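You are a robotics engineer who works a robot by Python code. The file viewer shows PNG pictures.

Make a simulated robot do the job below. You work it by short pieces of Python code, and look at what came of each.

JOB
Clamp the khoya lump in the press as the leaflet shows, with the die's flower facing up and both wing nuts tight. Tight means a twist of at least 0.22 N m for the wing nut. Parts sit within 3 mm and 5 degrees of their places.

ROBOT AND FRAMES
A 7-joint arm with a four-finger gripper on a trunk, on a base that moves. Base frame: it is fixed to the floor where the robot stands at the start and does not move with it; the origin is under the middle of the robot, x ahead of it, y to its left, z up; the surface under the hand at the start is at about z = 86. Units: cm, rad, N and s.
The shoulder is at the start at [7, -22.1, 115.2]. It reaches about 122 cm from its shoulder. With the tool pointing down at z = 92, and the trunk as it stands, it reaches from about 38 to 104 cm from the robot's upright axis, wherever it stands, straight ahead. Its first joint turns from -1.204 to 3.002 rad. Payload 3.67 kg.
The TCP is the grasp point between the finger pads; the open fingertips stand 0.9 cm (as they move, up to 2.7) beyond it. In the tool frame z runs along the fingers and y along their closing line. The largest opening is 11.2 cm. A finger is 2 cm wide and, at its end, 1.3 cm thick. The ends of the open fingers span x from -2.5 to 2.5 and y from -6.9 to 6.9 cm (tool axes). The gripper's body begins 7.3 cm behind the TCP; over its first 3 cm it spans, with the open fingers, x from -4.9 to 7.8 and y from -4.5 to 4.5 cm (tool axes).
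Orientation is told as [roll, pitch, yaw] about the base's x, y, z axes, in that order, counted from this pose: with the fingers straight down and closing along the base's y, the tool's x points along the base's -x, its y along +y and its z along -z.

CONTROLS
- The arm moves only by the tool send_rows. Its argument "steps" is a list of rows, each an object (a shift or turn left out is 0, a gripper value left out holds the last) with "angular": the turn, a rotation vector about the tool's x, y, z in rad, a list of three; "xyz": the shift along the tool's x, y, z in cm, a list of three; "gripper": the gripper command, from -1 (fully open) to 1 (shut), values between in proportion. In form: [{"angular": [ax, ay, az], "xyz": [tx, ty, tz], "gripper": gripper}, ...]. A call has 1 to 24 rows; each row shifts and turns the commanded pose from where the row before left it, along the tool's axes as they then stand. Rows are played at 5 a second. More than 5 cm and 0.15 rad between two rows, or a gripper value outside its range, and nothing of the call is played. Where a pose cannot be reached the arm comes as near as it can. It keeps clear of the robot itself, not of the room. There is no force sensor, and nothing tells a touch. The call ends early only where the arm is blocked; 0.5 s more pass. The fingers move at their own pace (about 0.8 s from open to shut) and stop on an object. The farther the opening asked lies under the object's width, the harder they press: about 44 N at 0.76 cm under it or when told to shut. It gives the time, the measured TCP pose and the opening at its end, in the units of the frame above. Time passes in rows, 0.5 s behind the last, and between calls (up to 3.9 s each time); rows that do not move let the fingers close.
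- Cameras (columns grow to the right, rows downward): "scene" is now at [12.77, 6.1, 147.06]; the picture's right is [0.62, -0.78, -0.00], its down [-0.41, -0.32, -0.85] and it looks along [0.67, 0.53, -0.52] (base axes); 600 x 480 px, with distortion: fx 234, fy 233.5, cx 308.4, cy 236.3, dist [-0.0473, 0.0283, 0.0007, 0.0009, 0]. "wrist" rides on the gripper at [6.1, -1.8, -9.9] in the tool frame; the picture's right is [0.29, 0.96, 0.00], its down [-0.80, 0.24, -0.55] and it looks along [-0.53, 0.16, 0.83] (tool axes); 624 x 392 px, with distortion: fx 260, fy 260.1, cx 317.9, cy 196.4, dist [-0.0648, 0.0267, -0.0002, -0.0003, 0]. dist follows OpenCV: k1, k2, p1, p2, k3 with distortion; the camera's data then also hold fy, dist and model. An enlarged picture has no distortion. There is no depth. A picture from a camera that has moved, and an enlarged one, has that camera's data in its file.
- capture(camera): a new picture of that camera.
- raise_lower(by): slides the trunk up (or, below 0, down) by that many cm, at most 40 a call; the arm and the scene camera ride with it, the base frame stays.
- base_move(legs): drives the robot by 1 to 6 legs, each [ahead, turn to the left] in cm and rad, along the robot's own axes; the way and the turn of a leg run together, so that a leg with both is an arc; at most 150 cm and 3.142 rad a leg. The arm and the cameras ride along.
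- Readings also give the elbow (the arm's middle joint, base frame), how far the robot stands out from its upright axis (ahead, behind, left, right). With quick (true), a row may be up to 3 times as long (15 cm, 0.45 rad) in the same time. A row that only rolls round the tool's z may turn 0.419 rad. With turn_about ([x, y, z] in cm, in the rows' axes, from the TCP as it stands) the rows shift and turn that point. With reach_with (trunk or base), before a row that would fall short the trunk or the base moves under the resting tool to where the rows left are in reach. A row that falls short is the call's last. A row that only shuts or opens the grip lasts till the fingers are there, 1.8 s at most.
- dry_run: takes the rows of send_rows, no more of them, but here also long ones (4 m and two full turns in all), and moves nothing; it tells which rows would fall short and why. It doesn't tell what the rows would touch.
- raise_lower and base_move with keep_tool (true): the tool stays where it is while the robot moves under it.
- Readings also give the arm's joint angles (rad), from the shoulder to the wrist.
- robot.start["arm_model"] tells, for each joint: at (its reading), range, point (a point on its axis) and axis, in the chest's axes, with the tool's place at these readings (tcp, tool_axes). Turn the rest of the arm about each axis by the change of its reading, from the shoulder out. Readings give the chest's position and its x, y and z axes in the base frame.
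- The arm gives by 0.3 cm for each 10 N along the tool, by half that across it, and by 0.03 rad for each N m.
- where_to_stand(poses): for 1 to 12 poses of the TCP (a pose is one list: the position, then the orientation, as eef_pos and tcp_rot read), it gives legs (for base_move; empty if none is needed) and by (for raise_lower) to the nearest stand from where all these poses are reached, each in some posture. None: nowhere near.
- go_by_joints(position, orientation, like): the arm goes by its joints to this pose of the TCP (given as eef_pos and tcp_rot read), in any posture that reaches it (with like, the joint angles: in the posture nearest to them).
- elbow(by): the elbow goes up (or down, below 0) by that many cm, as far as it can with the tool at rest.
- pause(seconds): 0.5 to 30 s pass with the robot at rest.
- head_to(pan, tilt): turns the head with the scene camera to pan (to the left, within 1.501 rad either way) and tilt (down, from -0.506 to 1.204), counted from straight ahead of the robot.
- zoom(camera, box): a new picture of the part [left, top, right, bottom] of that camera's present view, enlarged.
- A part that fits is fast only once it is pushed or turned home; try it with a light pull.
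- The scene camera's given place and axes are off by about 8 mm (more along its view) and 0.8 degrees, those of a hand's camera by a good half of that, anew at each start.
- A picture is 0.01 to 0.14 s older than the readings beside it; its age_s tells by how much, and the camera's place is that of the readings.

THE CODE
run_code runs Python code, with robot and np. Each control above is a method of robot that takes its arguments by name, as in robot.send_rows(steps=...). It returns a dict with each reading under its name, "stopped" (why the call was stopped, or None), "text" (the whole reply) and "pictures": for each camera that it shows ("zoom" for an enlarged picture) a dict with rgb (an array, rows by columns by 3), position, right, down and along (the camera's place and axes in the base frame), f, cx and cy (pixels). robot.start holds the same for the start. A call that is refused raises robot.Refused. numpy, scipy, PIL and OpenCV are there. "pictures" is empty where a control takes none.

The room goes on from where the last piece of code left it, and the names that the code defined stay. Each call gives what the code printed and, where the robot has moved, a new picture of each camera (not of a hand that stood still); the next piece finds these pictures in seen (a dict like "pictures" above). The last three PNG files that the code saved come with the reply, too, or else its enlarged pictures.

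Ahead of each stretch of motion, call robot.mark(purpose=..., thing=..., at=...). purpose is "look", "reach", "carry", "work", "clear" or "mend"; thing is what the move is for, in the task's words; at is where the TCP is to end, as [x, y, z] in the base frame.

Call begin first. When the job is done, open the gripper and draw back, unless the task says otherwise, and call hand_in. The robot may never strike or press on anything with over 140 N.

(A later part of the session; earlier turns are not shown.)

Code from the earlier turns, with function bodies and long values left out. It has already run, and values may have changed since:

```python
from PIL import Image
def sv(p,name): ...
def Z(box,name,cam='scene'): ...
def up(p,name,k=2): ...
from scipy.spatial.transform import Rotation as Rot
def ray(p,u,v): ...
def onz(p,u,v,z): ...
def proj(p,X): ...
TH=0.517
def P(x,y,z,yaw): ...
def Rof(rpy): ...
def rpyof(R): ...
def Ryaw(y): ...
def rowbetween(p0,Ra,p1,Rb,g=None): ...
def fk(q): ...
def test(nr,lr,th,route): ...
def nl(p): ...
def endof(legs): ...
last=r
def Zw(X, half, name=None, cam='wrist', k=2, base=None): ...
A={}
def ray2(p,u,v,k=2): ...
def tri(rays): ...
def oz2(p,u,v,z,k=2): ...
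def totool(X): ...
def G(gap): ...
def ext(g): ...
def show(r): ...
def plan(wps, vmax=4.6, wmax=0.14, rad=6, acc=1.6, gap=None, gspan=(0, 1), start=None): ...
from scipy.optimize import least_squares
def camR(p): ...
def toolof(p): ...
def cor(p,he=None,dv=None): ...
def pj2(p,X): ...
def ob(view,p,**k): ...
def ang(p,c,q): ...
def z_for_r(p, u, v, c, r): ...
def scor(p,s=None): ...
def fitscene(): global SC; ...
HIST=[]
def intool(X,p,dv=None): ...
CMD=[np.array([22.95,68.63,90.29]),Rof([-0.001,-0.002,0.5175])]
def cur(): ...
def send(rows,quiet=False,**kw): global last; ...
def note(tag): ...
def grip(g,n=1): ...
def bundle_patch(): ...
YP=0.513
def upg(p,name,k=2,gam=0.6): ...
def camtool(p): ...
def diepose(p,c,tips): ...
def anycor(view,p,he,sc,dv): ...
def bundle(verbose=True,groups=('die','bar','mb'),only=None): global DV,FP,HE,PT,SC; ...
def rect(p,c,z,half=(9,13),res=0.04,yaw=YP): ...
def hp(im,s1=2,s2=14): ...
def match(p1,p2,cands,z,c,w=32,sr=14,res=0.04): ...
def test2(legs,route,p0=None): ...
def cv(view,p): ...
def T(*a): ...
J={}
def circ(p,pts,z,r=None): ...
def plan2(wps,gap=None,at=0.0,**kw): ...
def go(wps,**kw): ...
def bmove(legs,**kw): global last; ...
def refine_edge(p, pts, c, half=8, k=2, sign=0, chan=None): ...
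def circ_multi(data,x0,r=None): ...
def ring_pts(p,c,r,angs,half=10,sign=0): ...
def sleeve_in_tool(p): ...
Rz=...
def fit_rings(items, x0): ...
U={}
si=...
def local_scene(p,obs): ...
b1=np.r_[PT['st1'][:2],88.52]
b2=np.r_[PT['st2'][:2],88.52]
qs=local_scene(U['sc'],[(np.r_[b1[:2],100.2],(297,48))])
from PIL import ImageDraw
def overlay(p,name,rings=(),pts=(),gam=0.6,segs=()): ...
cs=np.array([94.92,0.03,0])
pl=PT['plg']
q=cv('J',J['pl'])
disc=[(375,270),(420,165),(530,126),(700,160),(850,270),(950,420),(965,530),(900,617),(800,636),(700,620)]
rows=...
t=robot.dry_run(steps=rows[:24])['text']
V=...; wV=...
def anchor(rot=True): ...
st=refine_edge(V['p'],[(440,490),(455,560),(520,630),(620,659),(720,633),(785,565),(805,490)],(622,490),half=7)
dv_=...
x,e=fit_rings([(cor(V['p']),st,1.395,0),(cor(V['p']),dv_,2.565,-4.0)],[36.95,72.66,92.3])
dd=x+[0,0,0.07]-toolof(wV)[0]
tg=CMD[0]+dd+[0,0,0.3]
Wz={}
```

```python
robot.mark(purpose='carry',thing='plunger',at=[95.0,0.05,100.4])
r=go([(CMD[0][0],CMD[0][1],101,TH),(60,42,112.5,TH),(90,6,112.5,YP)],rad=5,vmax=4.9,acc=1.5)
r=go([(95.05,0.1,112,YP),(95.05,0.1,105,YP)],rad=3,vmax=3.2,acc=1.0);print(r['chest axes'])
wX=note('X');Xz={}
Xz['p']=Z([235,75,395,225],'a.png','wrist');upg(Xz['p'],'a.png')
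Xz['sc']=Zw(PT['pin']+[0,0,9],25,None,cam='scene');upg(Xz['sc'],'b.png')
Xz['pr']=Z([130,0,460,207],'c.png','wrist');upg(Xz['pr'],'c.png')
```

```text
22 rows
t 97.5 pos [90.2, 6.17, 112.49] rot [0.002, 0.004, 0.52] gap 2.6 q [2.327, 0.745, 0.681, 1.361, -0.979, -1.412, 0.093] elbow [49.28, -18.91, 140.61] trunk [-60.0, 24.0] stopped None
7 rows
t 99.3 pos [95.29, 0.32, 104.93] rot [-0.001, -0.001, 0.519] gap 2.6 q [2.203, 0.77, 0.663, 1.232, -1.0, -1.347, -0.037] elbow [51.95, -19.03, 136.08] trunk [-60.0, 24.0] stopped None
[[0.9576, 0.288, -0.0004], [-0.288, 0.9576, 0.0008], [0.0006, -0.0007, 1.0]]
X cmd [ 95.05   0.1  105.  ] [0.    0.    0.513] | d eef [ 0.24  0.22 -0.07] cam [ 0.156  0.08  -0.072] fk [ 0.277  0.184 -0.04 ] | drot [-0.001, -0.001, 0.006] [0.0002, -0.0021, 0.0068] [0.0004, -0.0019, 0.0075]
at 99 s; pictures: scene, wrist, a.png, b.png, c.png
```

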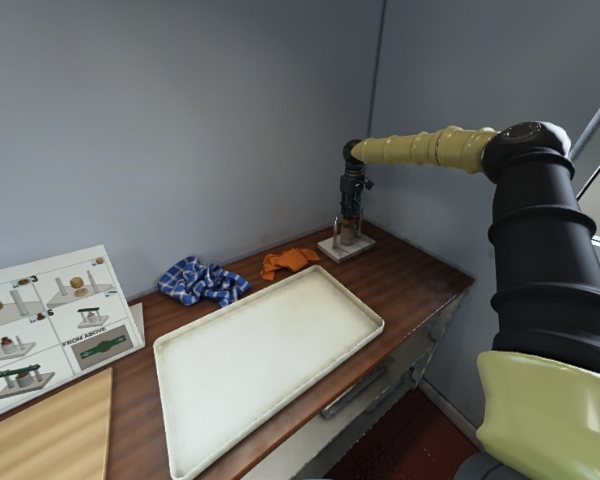

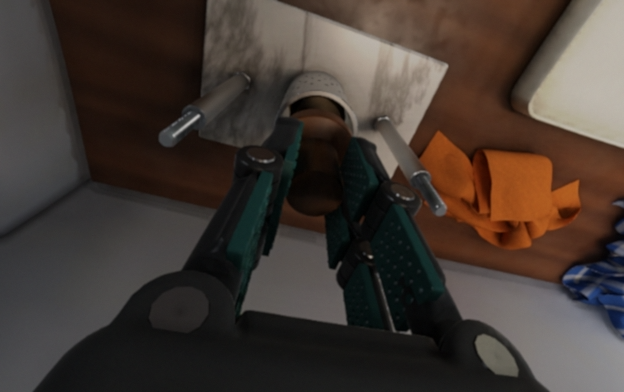

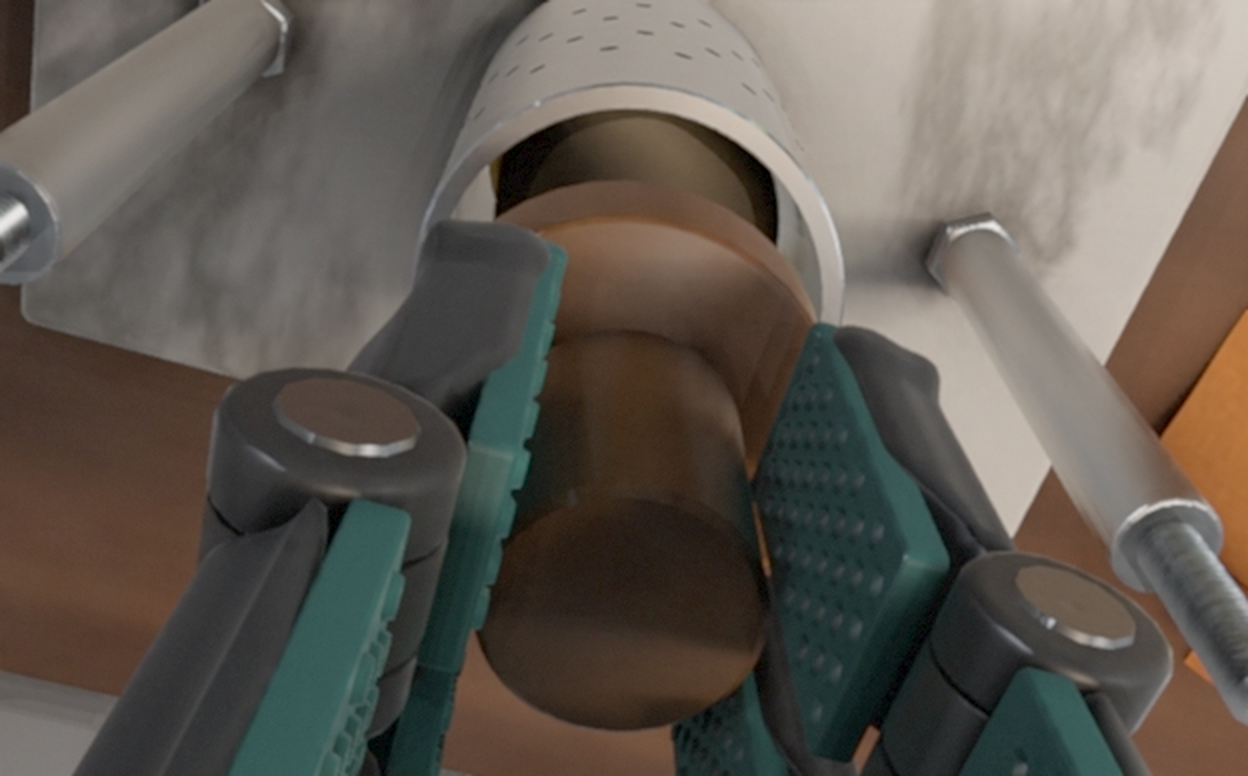

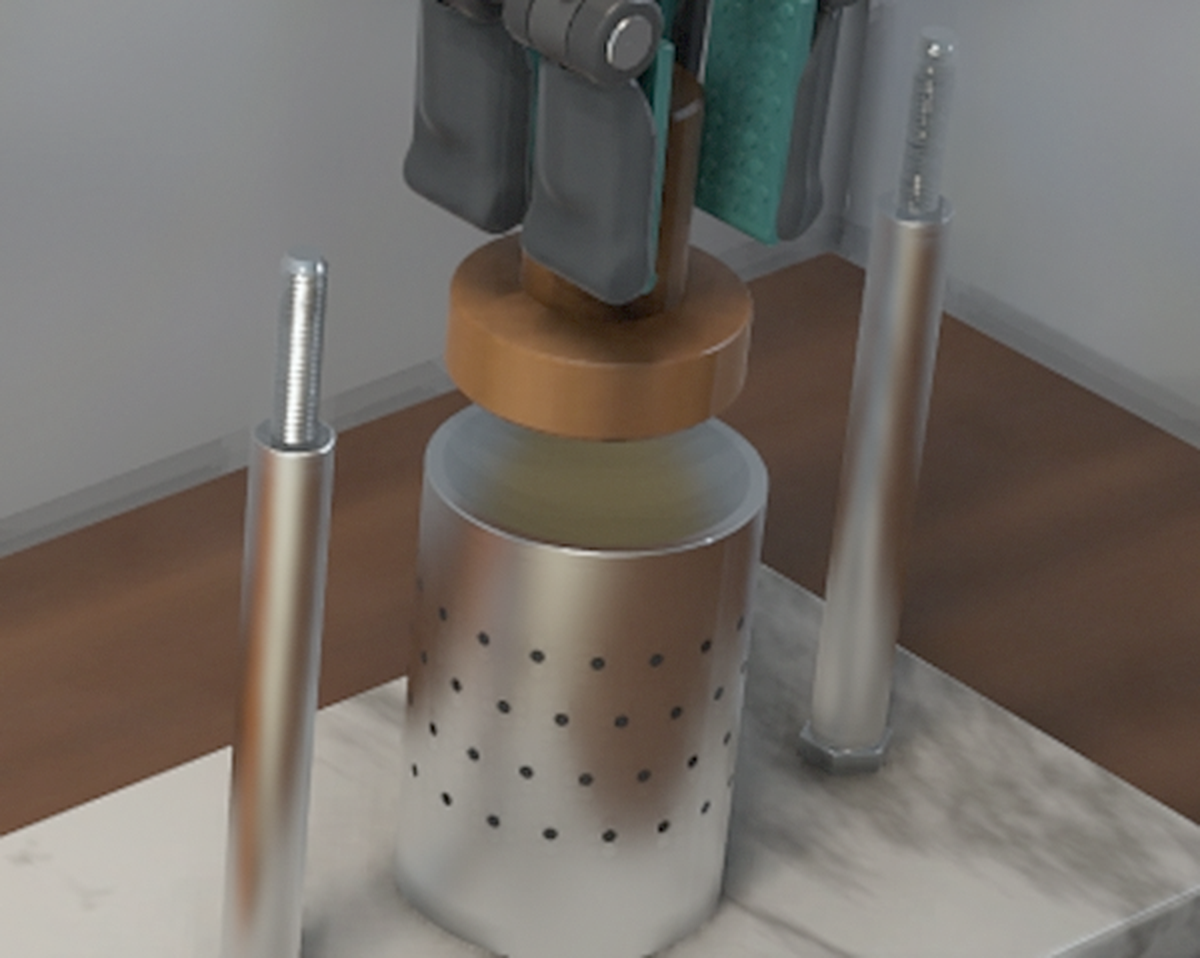

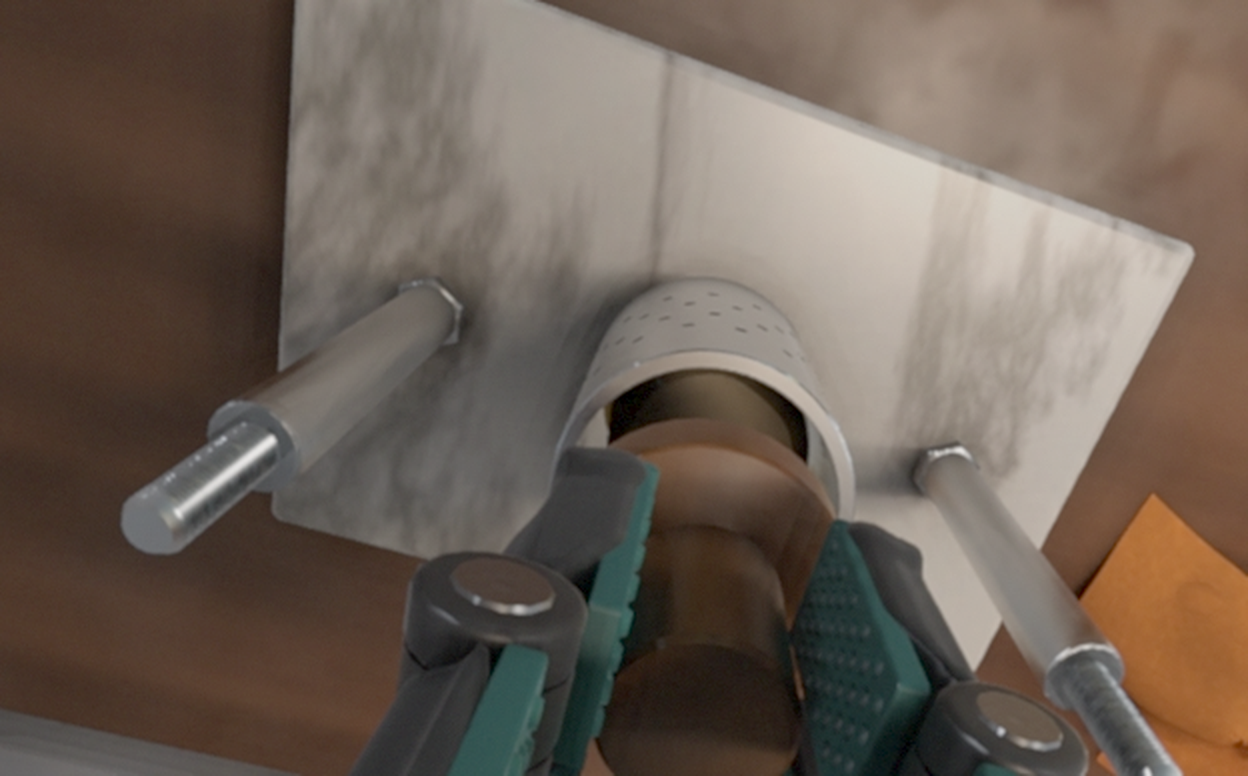

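```python
Xz['r']=Z([262,82,372,151],'a.png','wrist');upg(Xz['r'],'a.png')
Xz['s1']=Z([395,160,475,225],'b.png','wrist');upg(Xz['s1'],'b.png')
Xz['s2']=Z([148,98,228,155],'c.png','wrist');upg(Xz['s2'],'c.png')
q=camtool(Xz['p'])
ri=refine_edge(Xz['p'],[(500,156),(550,125),(620,110),(690,121),(750,154)],(630,320),half=6,sign=1)
ro_=refine_edge(Xz['p'],[(430,215),(470,152),(540,103),(620,83),(700,95),(780,147),(825,205),(843,280)],(630,320),half=5)
pb=refine_edge(Xz['p'],[(505,213),(550,192),(620,180),(680,190),(730,212),(770,241)],(630,380),half=6)
ptop=refine_edge(Xz['p'],[(490,665),(540,712),(615,729),(680,718),(740,680)],(622,610),half=6)
print('stem top',fit_rings([(q,ptop,1.395,0)],[0,0,0.4]),[circ(q,ptop,z,1.395)[0] for z in (0.3,0.4,0.5)])
print('disc bottom',[circ(q,pb,z,2.565)[0] for z in (5.6,5.8,6.0)],fit_rings([(q,ptop,1.395,0),(q,pb,2.565,5.36)],[0,0,0.4]))
print('rim',[circ(q,ri,z,2.67)[0] for z in (7.7,7.85,8.0)],fit_rings([(q,ri,2.67,0),(q,ro_,2.96,0.03)],[0,0,7.8]))
```

```text
stem top (array([ 0.029, -0.008,  0.439]), np.float64(0.002955444026404343)) [array([ 0.139, -0.038,  2.   ]), array([ 0.06 , -0.016,  2.   ]), array([-0.02 ,  0.005,  2.   ])]
disc bottom [array([ 0.025, -0.029,  2.   ]), array([-0.023, -0.012,  2.   ]), array([-0.071,  0.005,  2.   ])] (array([-0.042,  0.005,  0.526]), np.float64(0.006824668147105315))
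rim [array([0.255, 0.   , 2.   ]), array([0.225, 0.009, 2.   ]), array([0.196, 0.017, 2.   ])] (array([0.244, 0.025, 7.723]), np.float64(0.015020820238239998))
at 99 s; pictures: a.png, b.png, c.png
```

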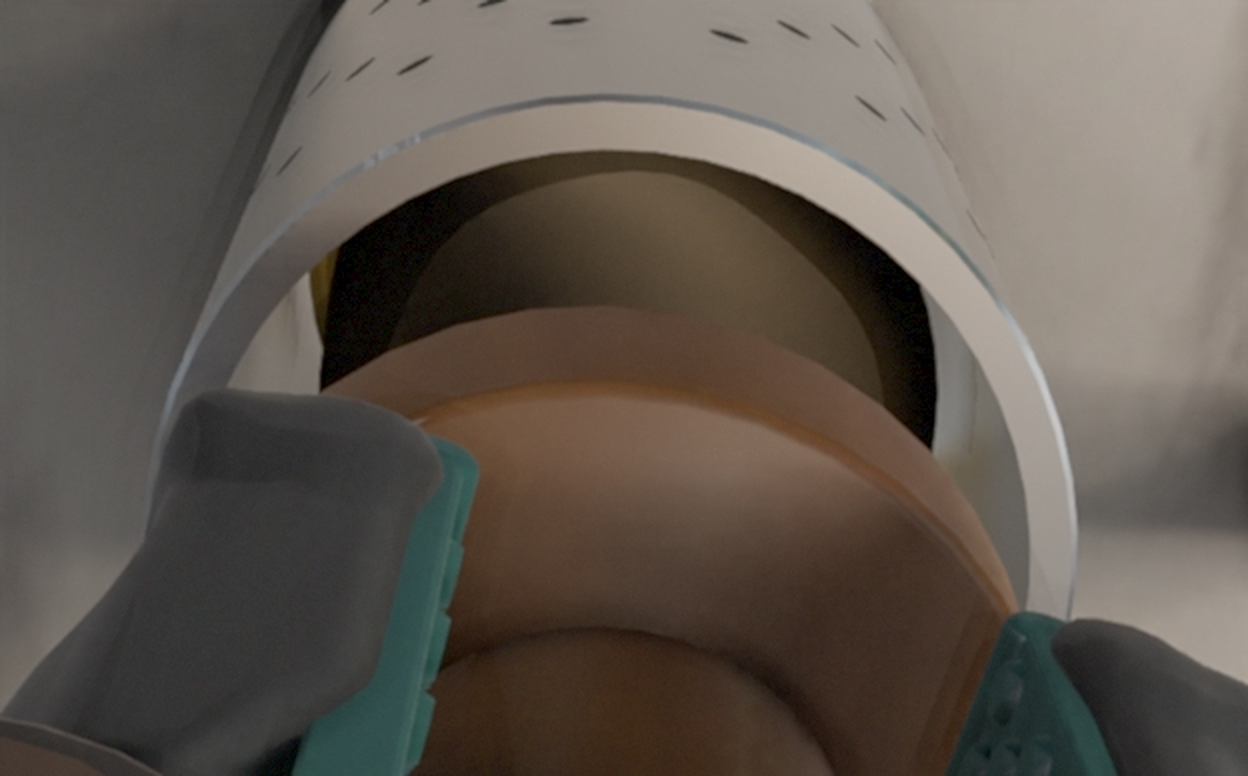

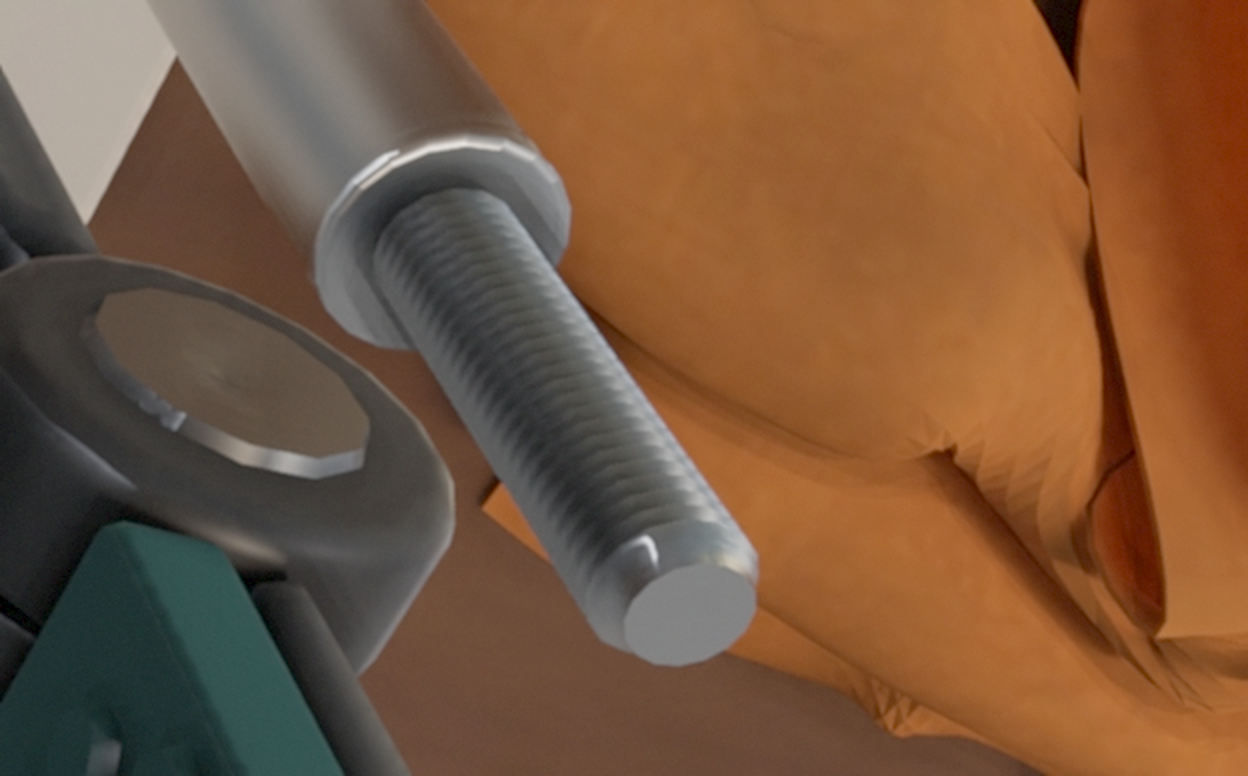

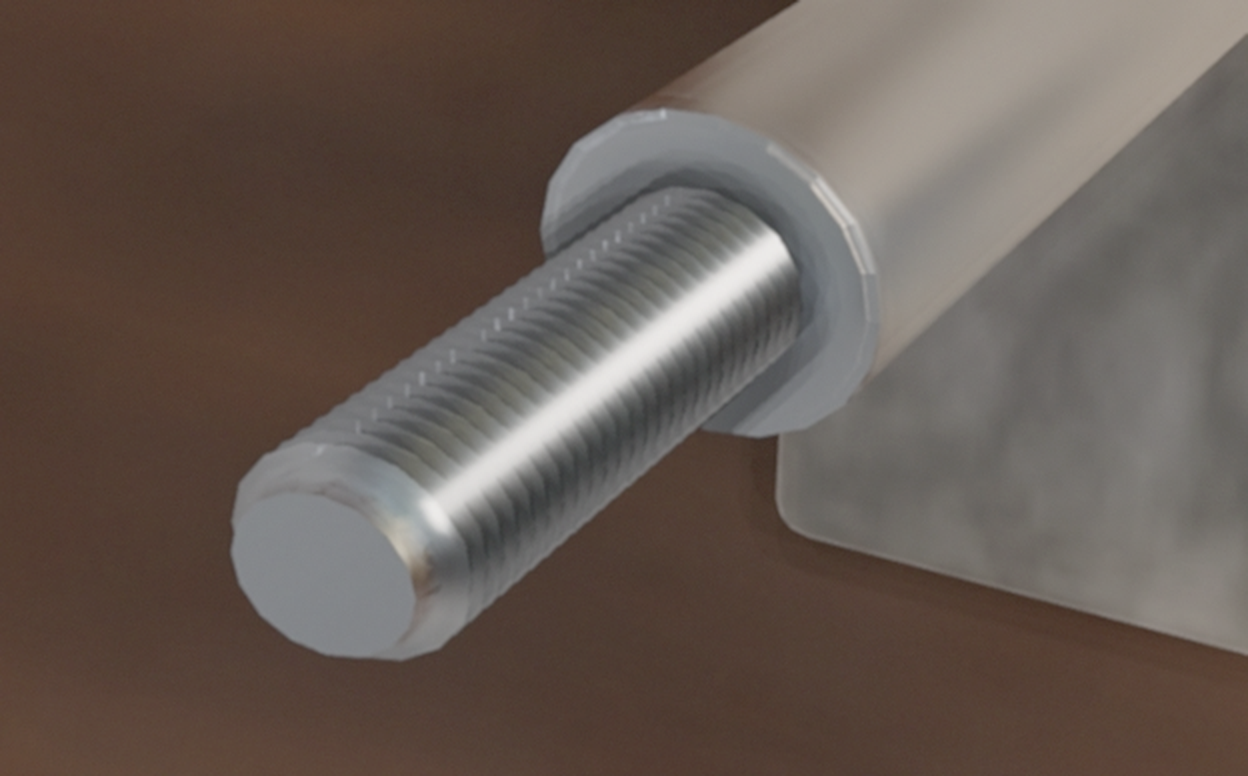

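```python
d=CMD[1]@np.array([0.25,0.02,0]);c=CMD[0]+d
r=go([(c[0],c[1],c[2]-0.7,YP),(c[0],c[1],c[2]-1.65,YP)],vmax=0.7,acc=0.35,rad=0.3)
wY=note('Y');Yz={}
Yz['r']=Z([262,82,372,151],'a.png','wrist');upg(Yz['r'],'a.png')
Yz['sc']=Zw(PT['pin']+[0,0,8],15,None,cam='scene');upg(Yz['sc'],'b.png')
```

```text
4 rows
t 100.5 pos [94.83, 0.15, 103.26] rot [-0.001, 0.0, 0.519] gap 2.6 q [2.185, 0.782, 0.672, 1.25, -1.019, -1.33, -0.024] elbow [52.02, -19.58, 134.77] trunk [-60.0, 24.0] stopped None
Y cmd [ 94.822  -0.005 103.35 ] [0.    0.    0.513] | d eef [ 0.008  0.155 -0.09 ] cam [ 0.051  0.225 -0.103] fk [ 0.233  0.31  -0.099] | drot [-0.001, 0.0, 0.006] [-0.0, -0.002, 0.0074] [-0.0005, -0.0002, 0.0078]
at 100 s; pictures: scene, wrist, a.png, b.png
```

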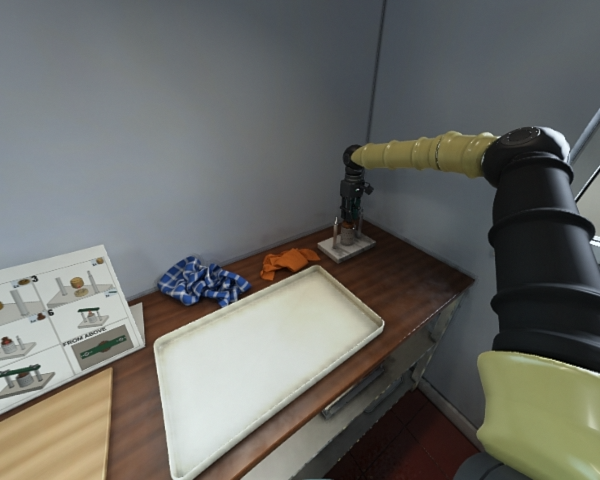

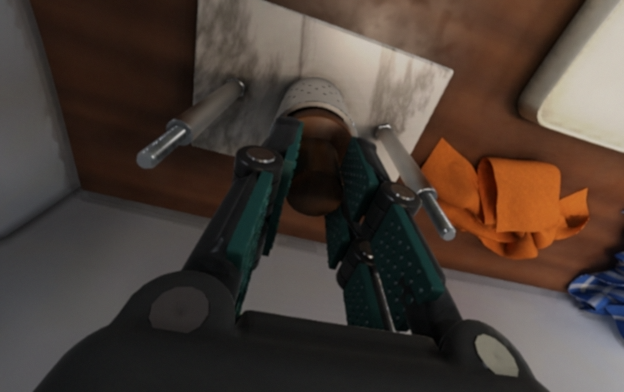

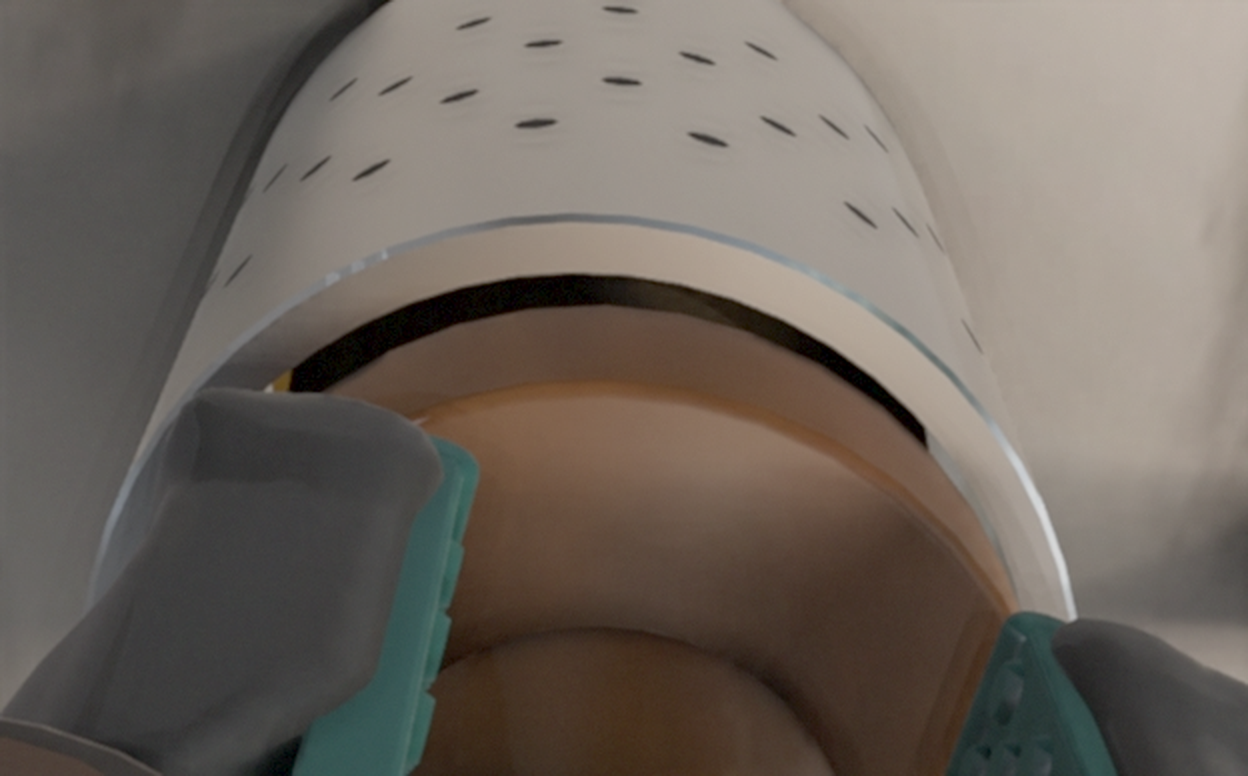

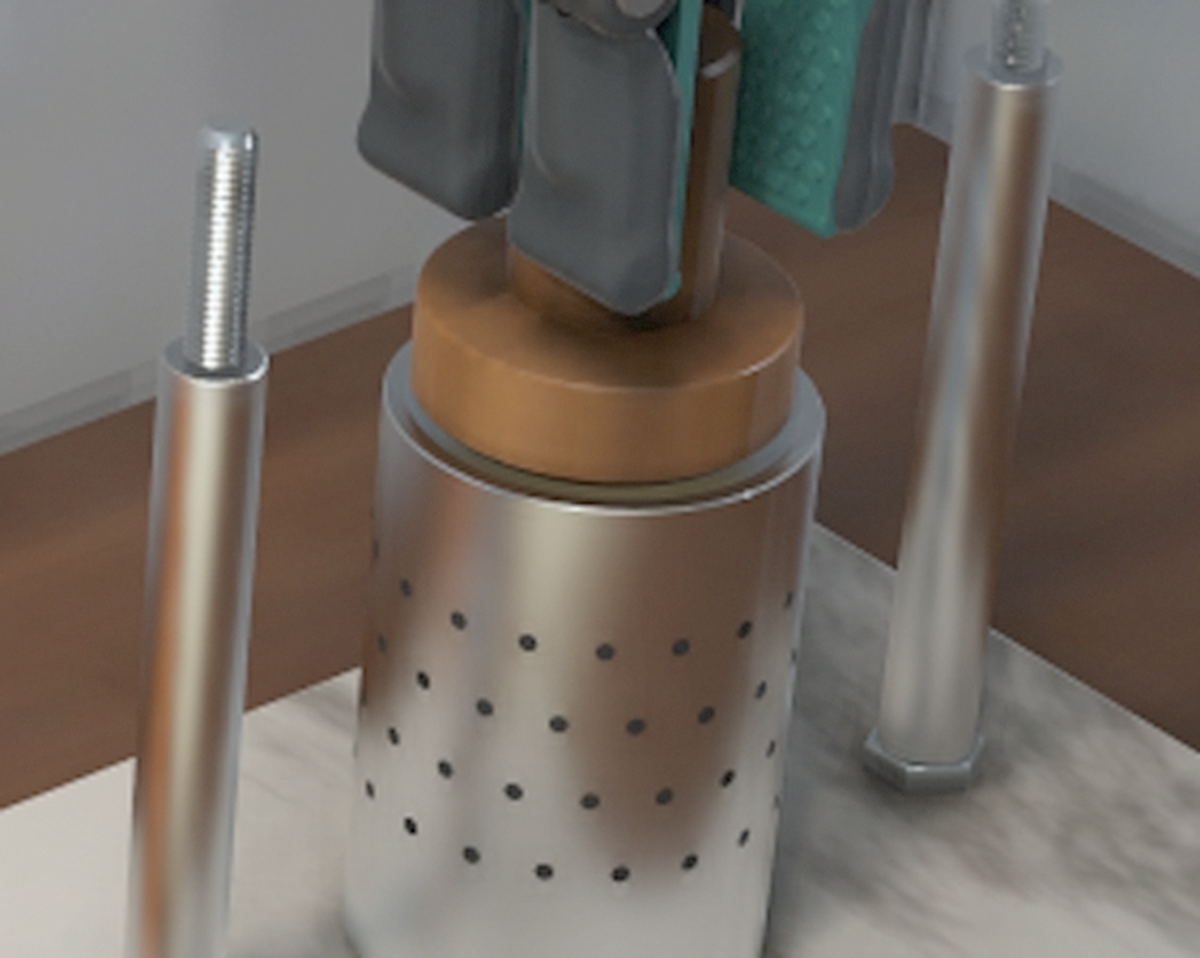

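```python
q=camtool(Yz['r'])
ri=refine_edge(Yz['r'],[(300,364),(380,318),(470,287),(575,274),(680,285),(780,319),(860,370),(915,420),(960,470),(1000,550)],(600,800),half=8,sign=1)
pb=refine_edge(Yz['r'],[(335,385),(400,348),(480,318),(590,305),(690,318),(780,346),(860,391),(915,438)],(600,800),half=8,sign=-1)
a=circ(q,ri[:8],6.15,2.67);b=circ(q,pb,5.82,2.565);print(a,b,circ(q,ri,6.15,2.67))
e=a[0][:2]-b[0][:2];print(e)
d=CMD[1]@np.r_[e,0];c=CMD[0]+d
r=go([(c[0],c[1],c[2]-0.08,YP),(c[0],c[1],c[2]-2.85,YP)],vmax=0.6,acc=0.15,rad=0.05);print(r['chest axes'])
wZ=note('Z');Zz={}
Zz['p']=Z([235,75,395,225],'a.png','wrist');upg(Zz['p'],'a.png')
Zz['sc']=Zw(PT['pin']+[0,0,8],15,None,cam='scene');upg(Zz['sc'],'b.png')
```

```text
(array([-0.076, -0.077,  2.   ]), np.float64(0.0018799871752249052)) (array([-0.04 , -0.006,  2.   ]), np.float64(0.003973663834988521)) (array([-0.07 , -0.064,  2.   ]), np.float64(0.011496372664654145))
[-0.036 -0.071]
8 rows
t 102.2 pos [95.13, 0.03, 100.54] rot [0.0, 0.002, 0.521] gap 2.6 q [2.159, 0.782, 0.658, 1.255, -1.018, -1.293, -0.026] elbow [52.59, -19.33, 134.15] trunk [-60.0, 24.0] stopped None
[[0.9576, 0.288, -0.0001], [-0.288, 0.9576, 0.0005], [0.0002, -0.0005, 1.0]]
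Z cmd [ 94.888  -0.049 100.5  ] [0.    0.    0.513] | d eef [0.242 0.079 0.04 ] cam [0.149 0.081 0.006] fk [0.225 0.204 0.026] | drot [0.0, 0.002, 0.008] [-0.0, -0.0002, 0.0075] [0.0007, 0.0019, 0.0079]
at 102 s; pictures: scene, wrist, a.png, b.png
```

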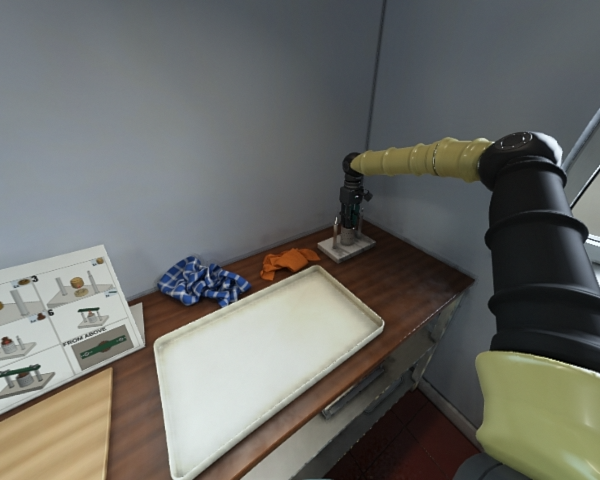

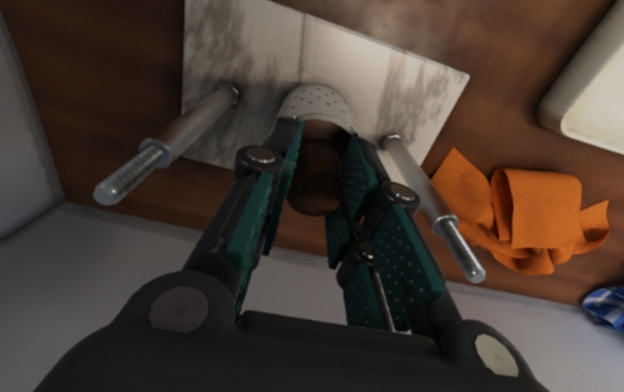

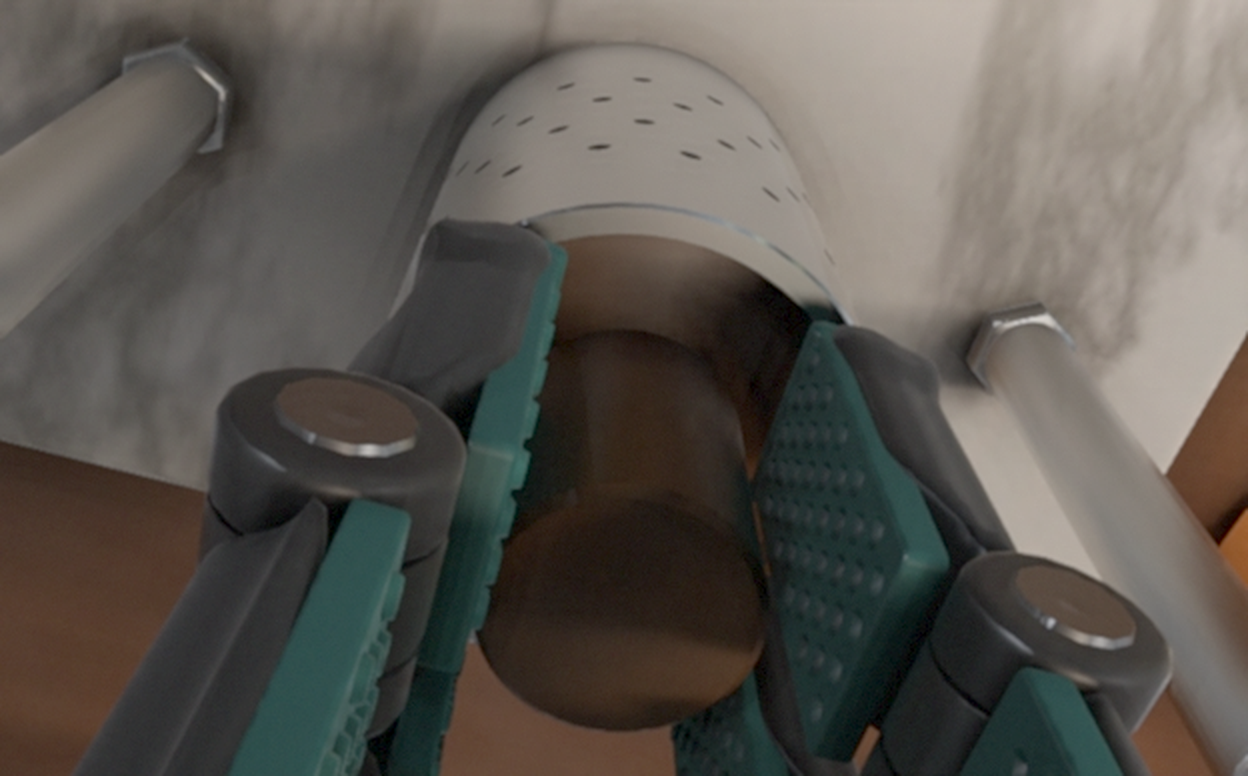

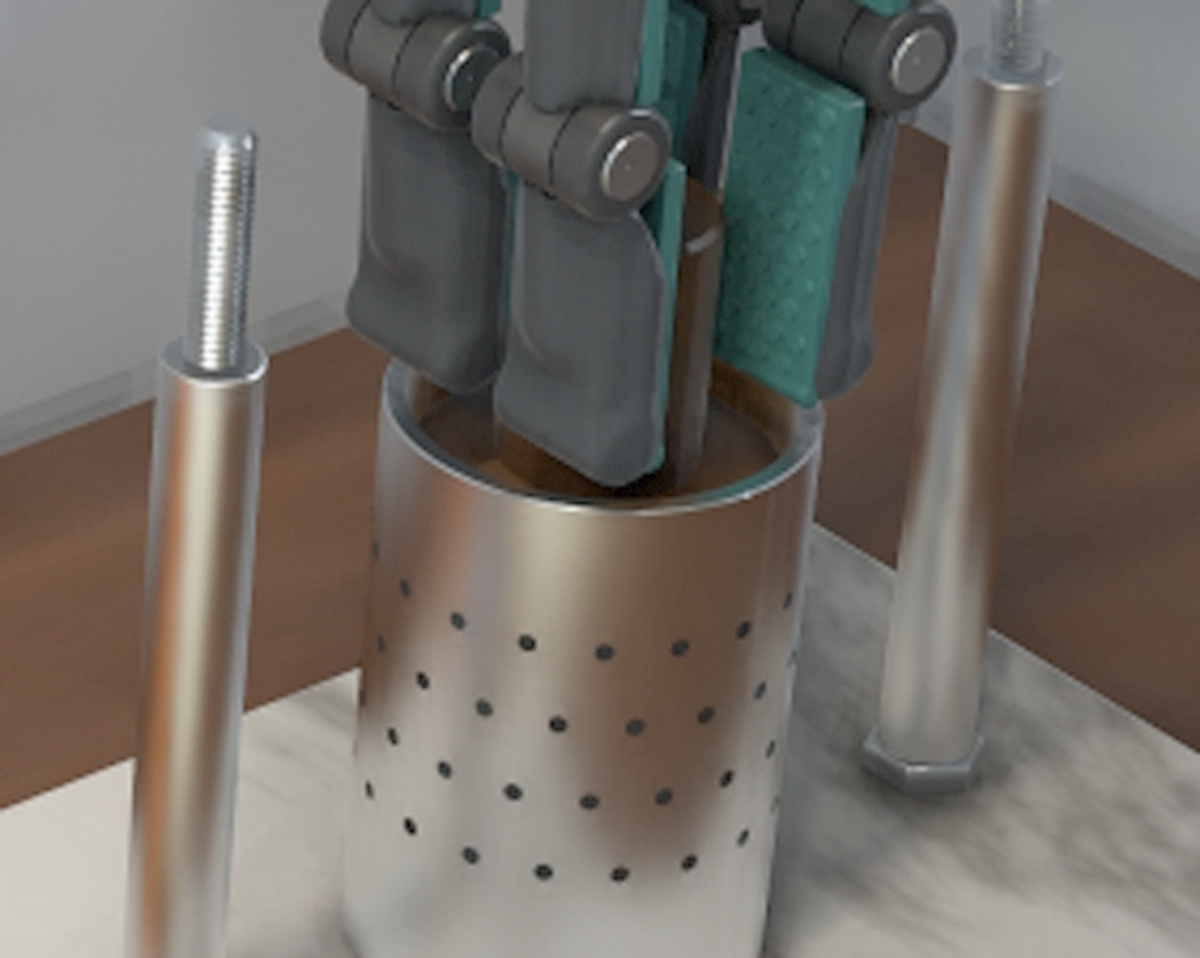

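```python
Zz['s1']=Z([435,225,505,290],'b.png','wrist');upg(Zz['s1'],'b.png')
Zz['s2']=Z([85,145,185,215],'c.png','wrist');upg(Zz['s2'],'c.png')
ob('X',Xz['s1'],st1=(690,616));ob('X',Xz['s2'],st2=(323,575),sh2=(709,272));ob('X',Xz['pr'],mb_c1=(1193,251))
ob('R',Rz['st'],st2=(330,607));ob('R',Rz['pr'],mb_c1=(1184,271))
robot.mark(purpose='clear',thing='plunger',at=[95.1,0.05,110])
r=send([dict(gripper=G(4.6)),dict()]+plan([(CMD[0][0],CMD[0][1],108.5,YP)],vmax=4,acc=1.3))
wA2=note('A2');A2={}
A2['p']=Zw(PT['pin']+[0,0,7],75,None,base=cor(wA2));upg(A2['p'],'a.png')
A2['sc']=Zw(PT['pin']+[0,0,8],22,None,cam='scene')
bc=(PT['bar_h1']+PT['bar_h2'])/2;YB=np.arctan2(*(PT['bar_h2']-PT['bar_h1'])[1::-1]);print(bc,YB)
def before_turn(X,yaw,dh):
    b=np.array(last['robot x, y, heading']);c,s=np.cos(-dh),np.sin(-dh);d=np.array(X[:2])-b[:2]
    return (b[0]+c*d[0]-s*d[1],b[1]+s*d[0]+c*d[1],X[2],yaw-dh)
w1=before_turn([bc[0],bc[1],103],YB,0.56);print(w1)
rows=plan2([(85,10,110.5,YP+0.1),w1],rad=6,vmax=4.8,acc=1.6,gap=5.6,at=0.3)
print(len(rows),robot.dry_run(steps=rows)['text'])
```

```text
t 104.5 pos [95.17, 0.19, 108.37] rot [0.0, 0.002, 0.521] gap 4.61 q [2.227, 0.77, 0.689, 1.215, -1.005, -1.403, -0.04] elbow [51.1, -18.87, 136.6] trunk [-60.0, 24.0] stopped None
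A2 cmd [ 94.888  -0.049 108.5  ] [0.    0.    0.513] | d eef [ 0.282  0.239 -0.13 ] cam [ 0.096  0.075 -0.248] fk [ 0.237  0.125 -0.143] | drot [0.0, 0.002, 0.008] [-0.0009, 0.0003, 0.0061] [-0.0003, 0.0009, 0.0087]
[13.716 83.309 89.361] 2.0988264212436354
(np.float64(42.861556521625516), np.float64(65.34925398231661), 103, np.float64(1.5388264212436353))
20 every row is in reach
at 104 s; pictures: scene, wrist, b.png, c.png, a.png
```

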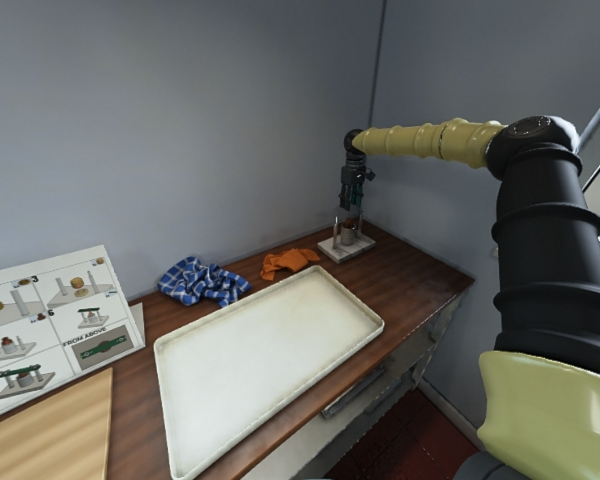

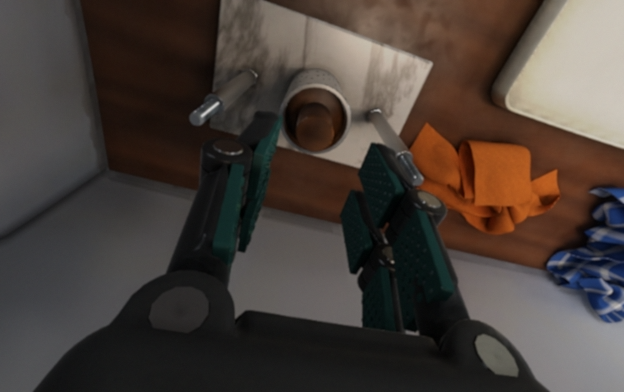

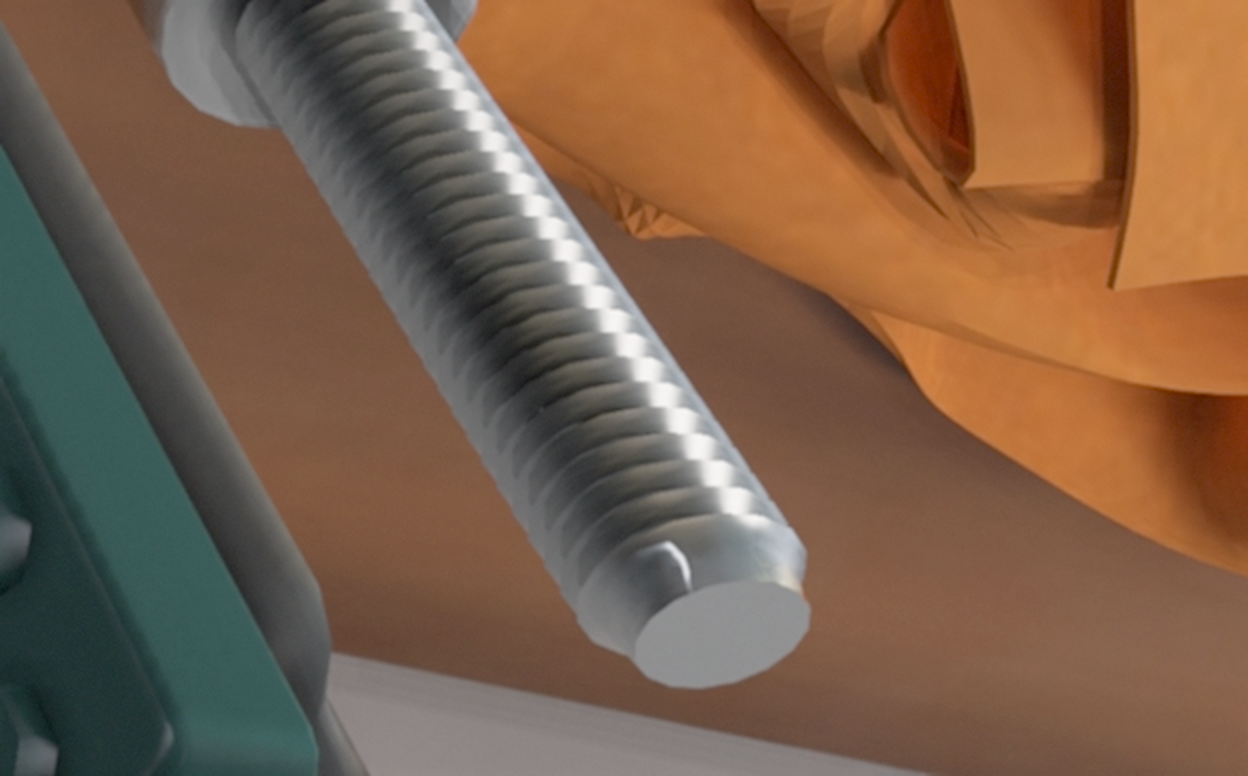

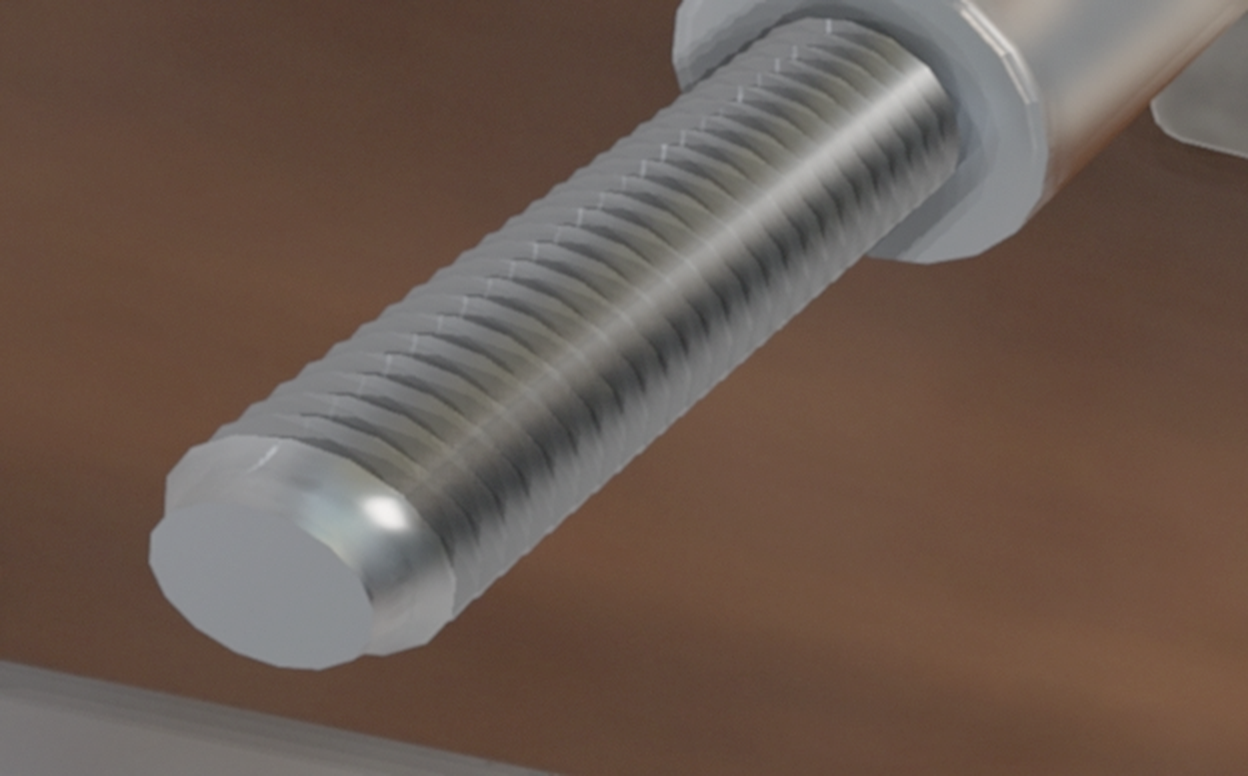

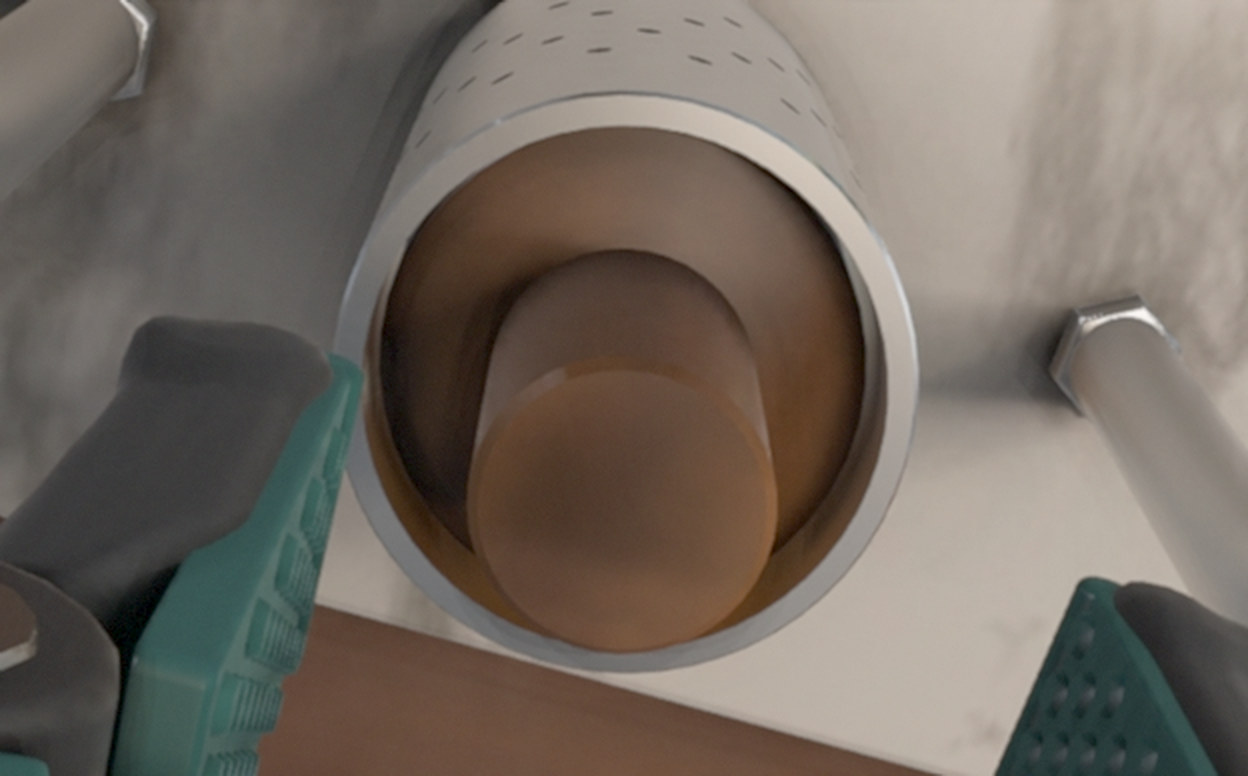

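```python
ob('Z',Zz['s1'],st1=(722,634));ob('Z',Zz['s2'],st2=(262,586))
robot.mark(purpose='reach',thing='cross bar',at=[13.72,83.31,90.3])
r=send(rows);r=bmove([[0,0.56]])
wB2=note('B2');B2={}
B2['a']=Zw(PT['bar_h1'],80,'a.png',base=cor(wB2));B2['b']=Zw(PT['bar_h2'],80,'b.png',base=cor(wB2))
```

```text
t 109.6 pos [42.85, 65.31, 103.2] rot [-0.002, 0.0, 1.54] gap 5.61 q [2.203, -0.035, 1.159, 1.754, -0.955, -1.112, 0.257] elbow [49.47, 22.04, 144.38] trunk [-60.0, 24.0] stopped None
t 111.7 pos [13.84, 83.15, 103.07] rot [-0.002, 0.001, 2.101] gap 5.61 q [2.203, -0.035, 1.157, 1.754, -0.955, -1.114, 0.255] elbow [42.69, 50.15, 144.87] trunk [-60.0, 24.0] stopped None
[-3.24, 23.92, 0.859] [[0.657, 0.7539, -0.0002], [-0.7539, 0.657, 0.0004], [0.0005, -0.0001, 1.0]]
B2 cmd [ 12.758  83.759 103.   ] [0.   0.   2.11] | d eef [ 1.082 -0.609  0.07 ] cam [ 0.975 -0.574  0.143] fk [ 0.982 -0.505  0.132] | drot [-0.002, 0.001, -0.0088] [-0.0006, 0.0, -0.009] [-0.0021, 0.004, -0.008]
at 112 s; pictures: scene, wrist, a.png, b.png
```

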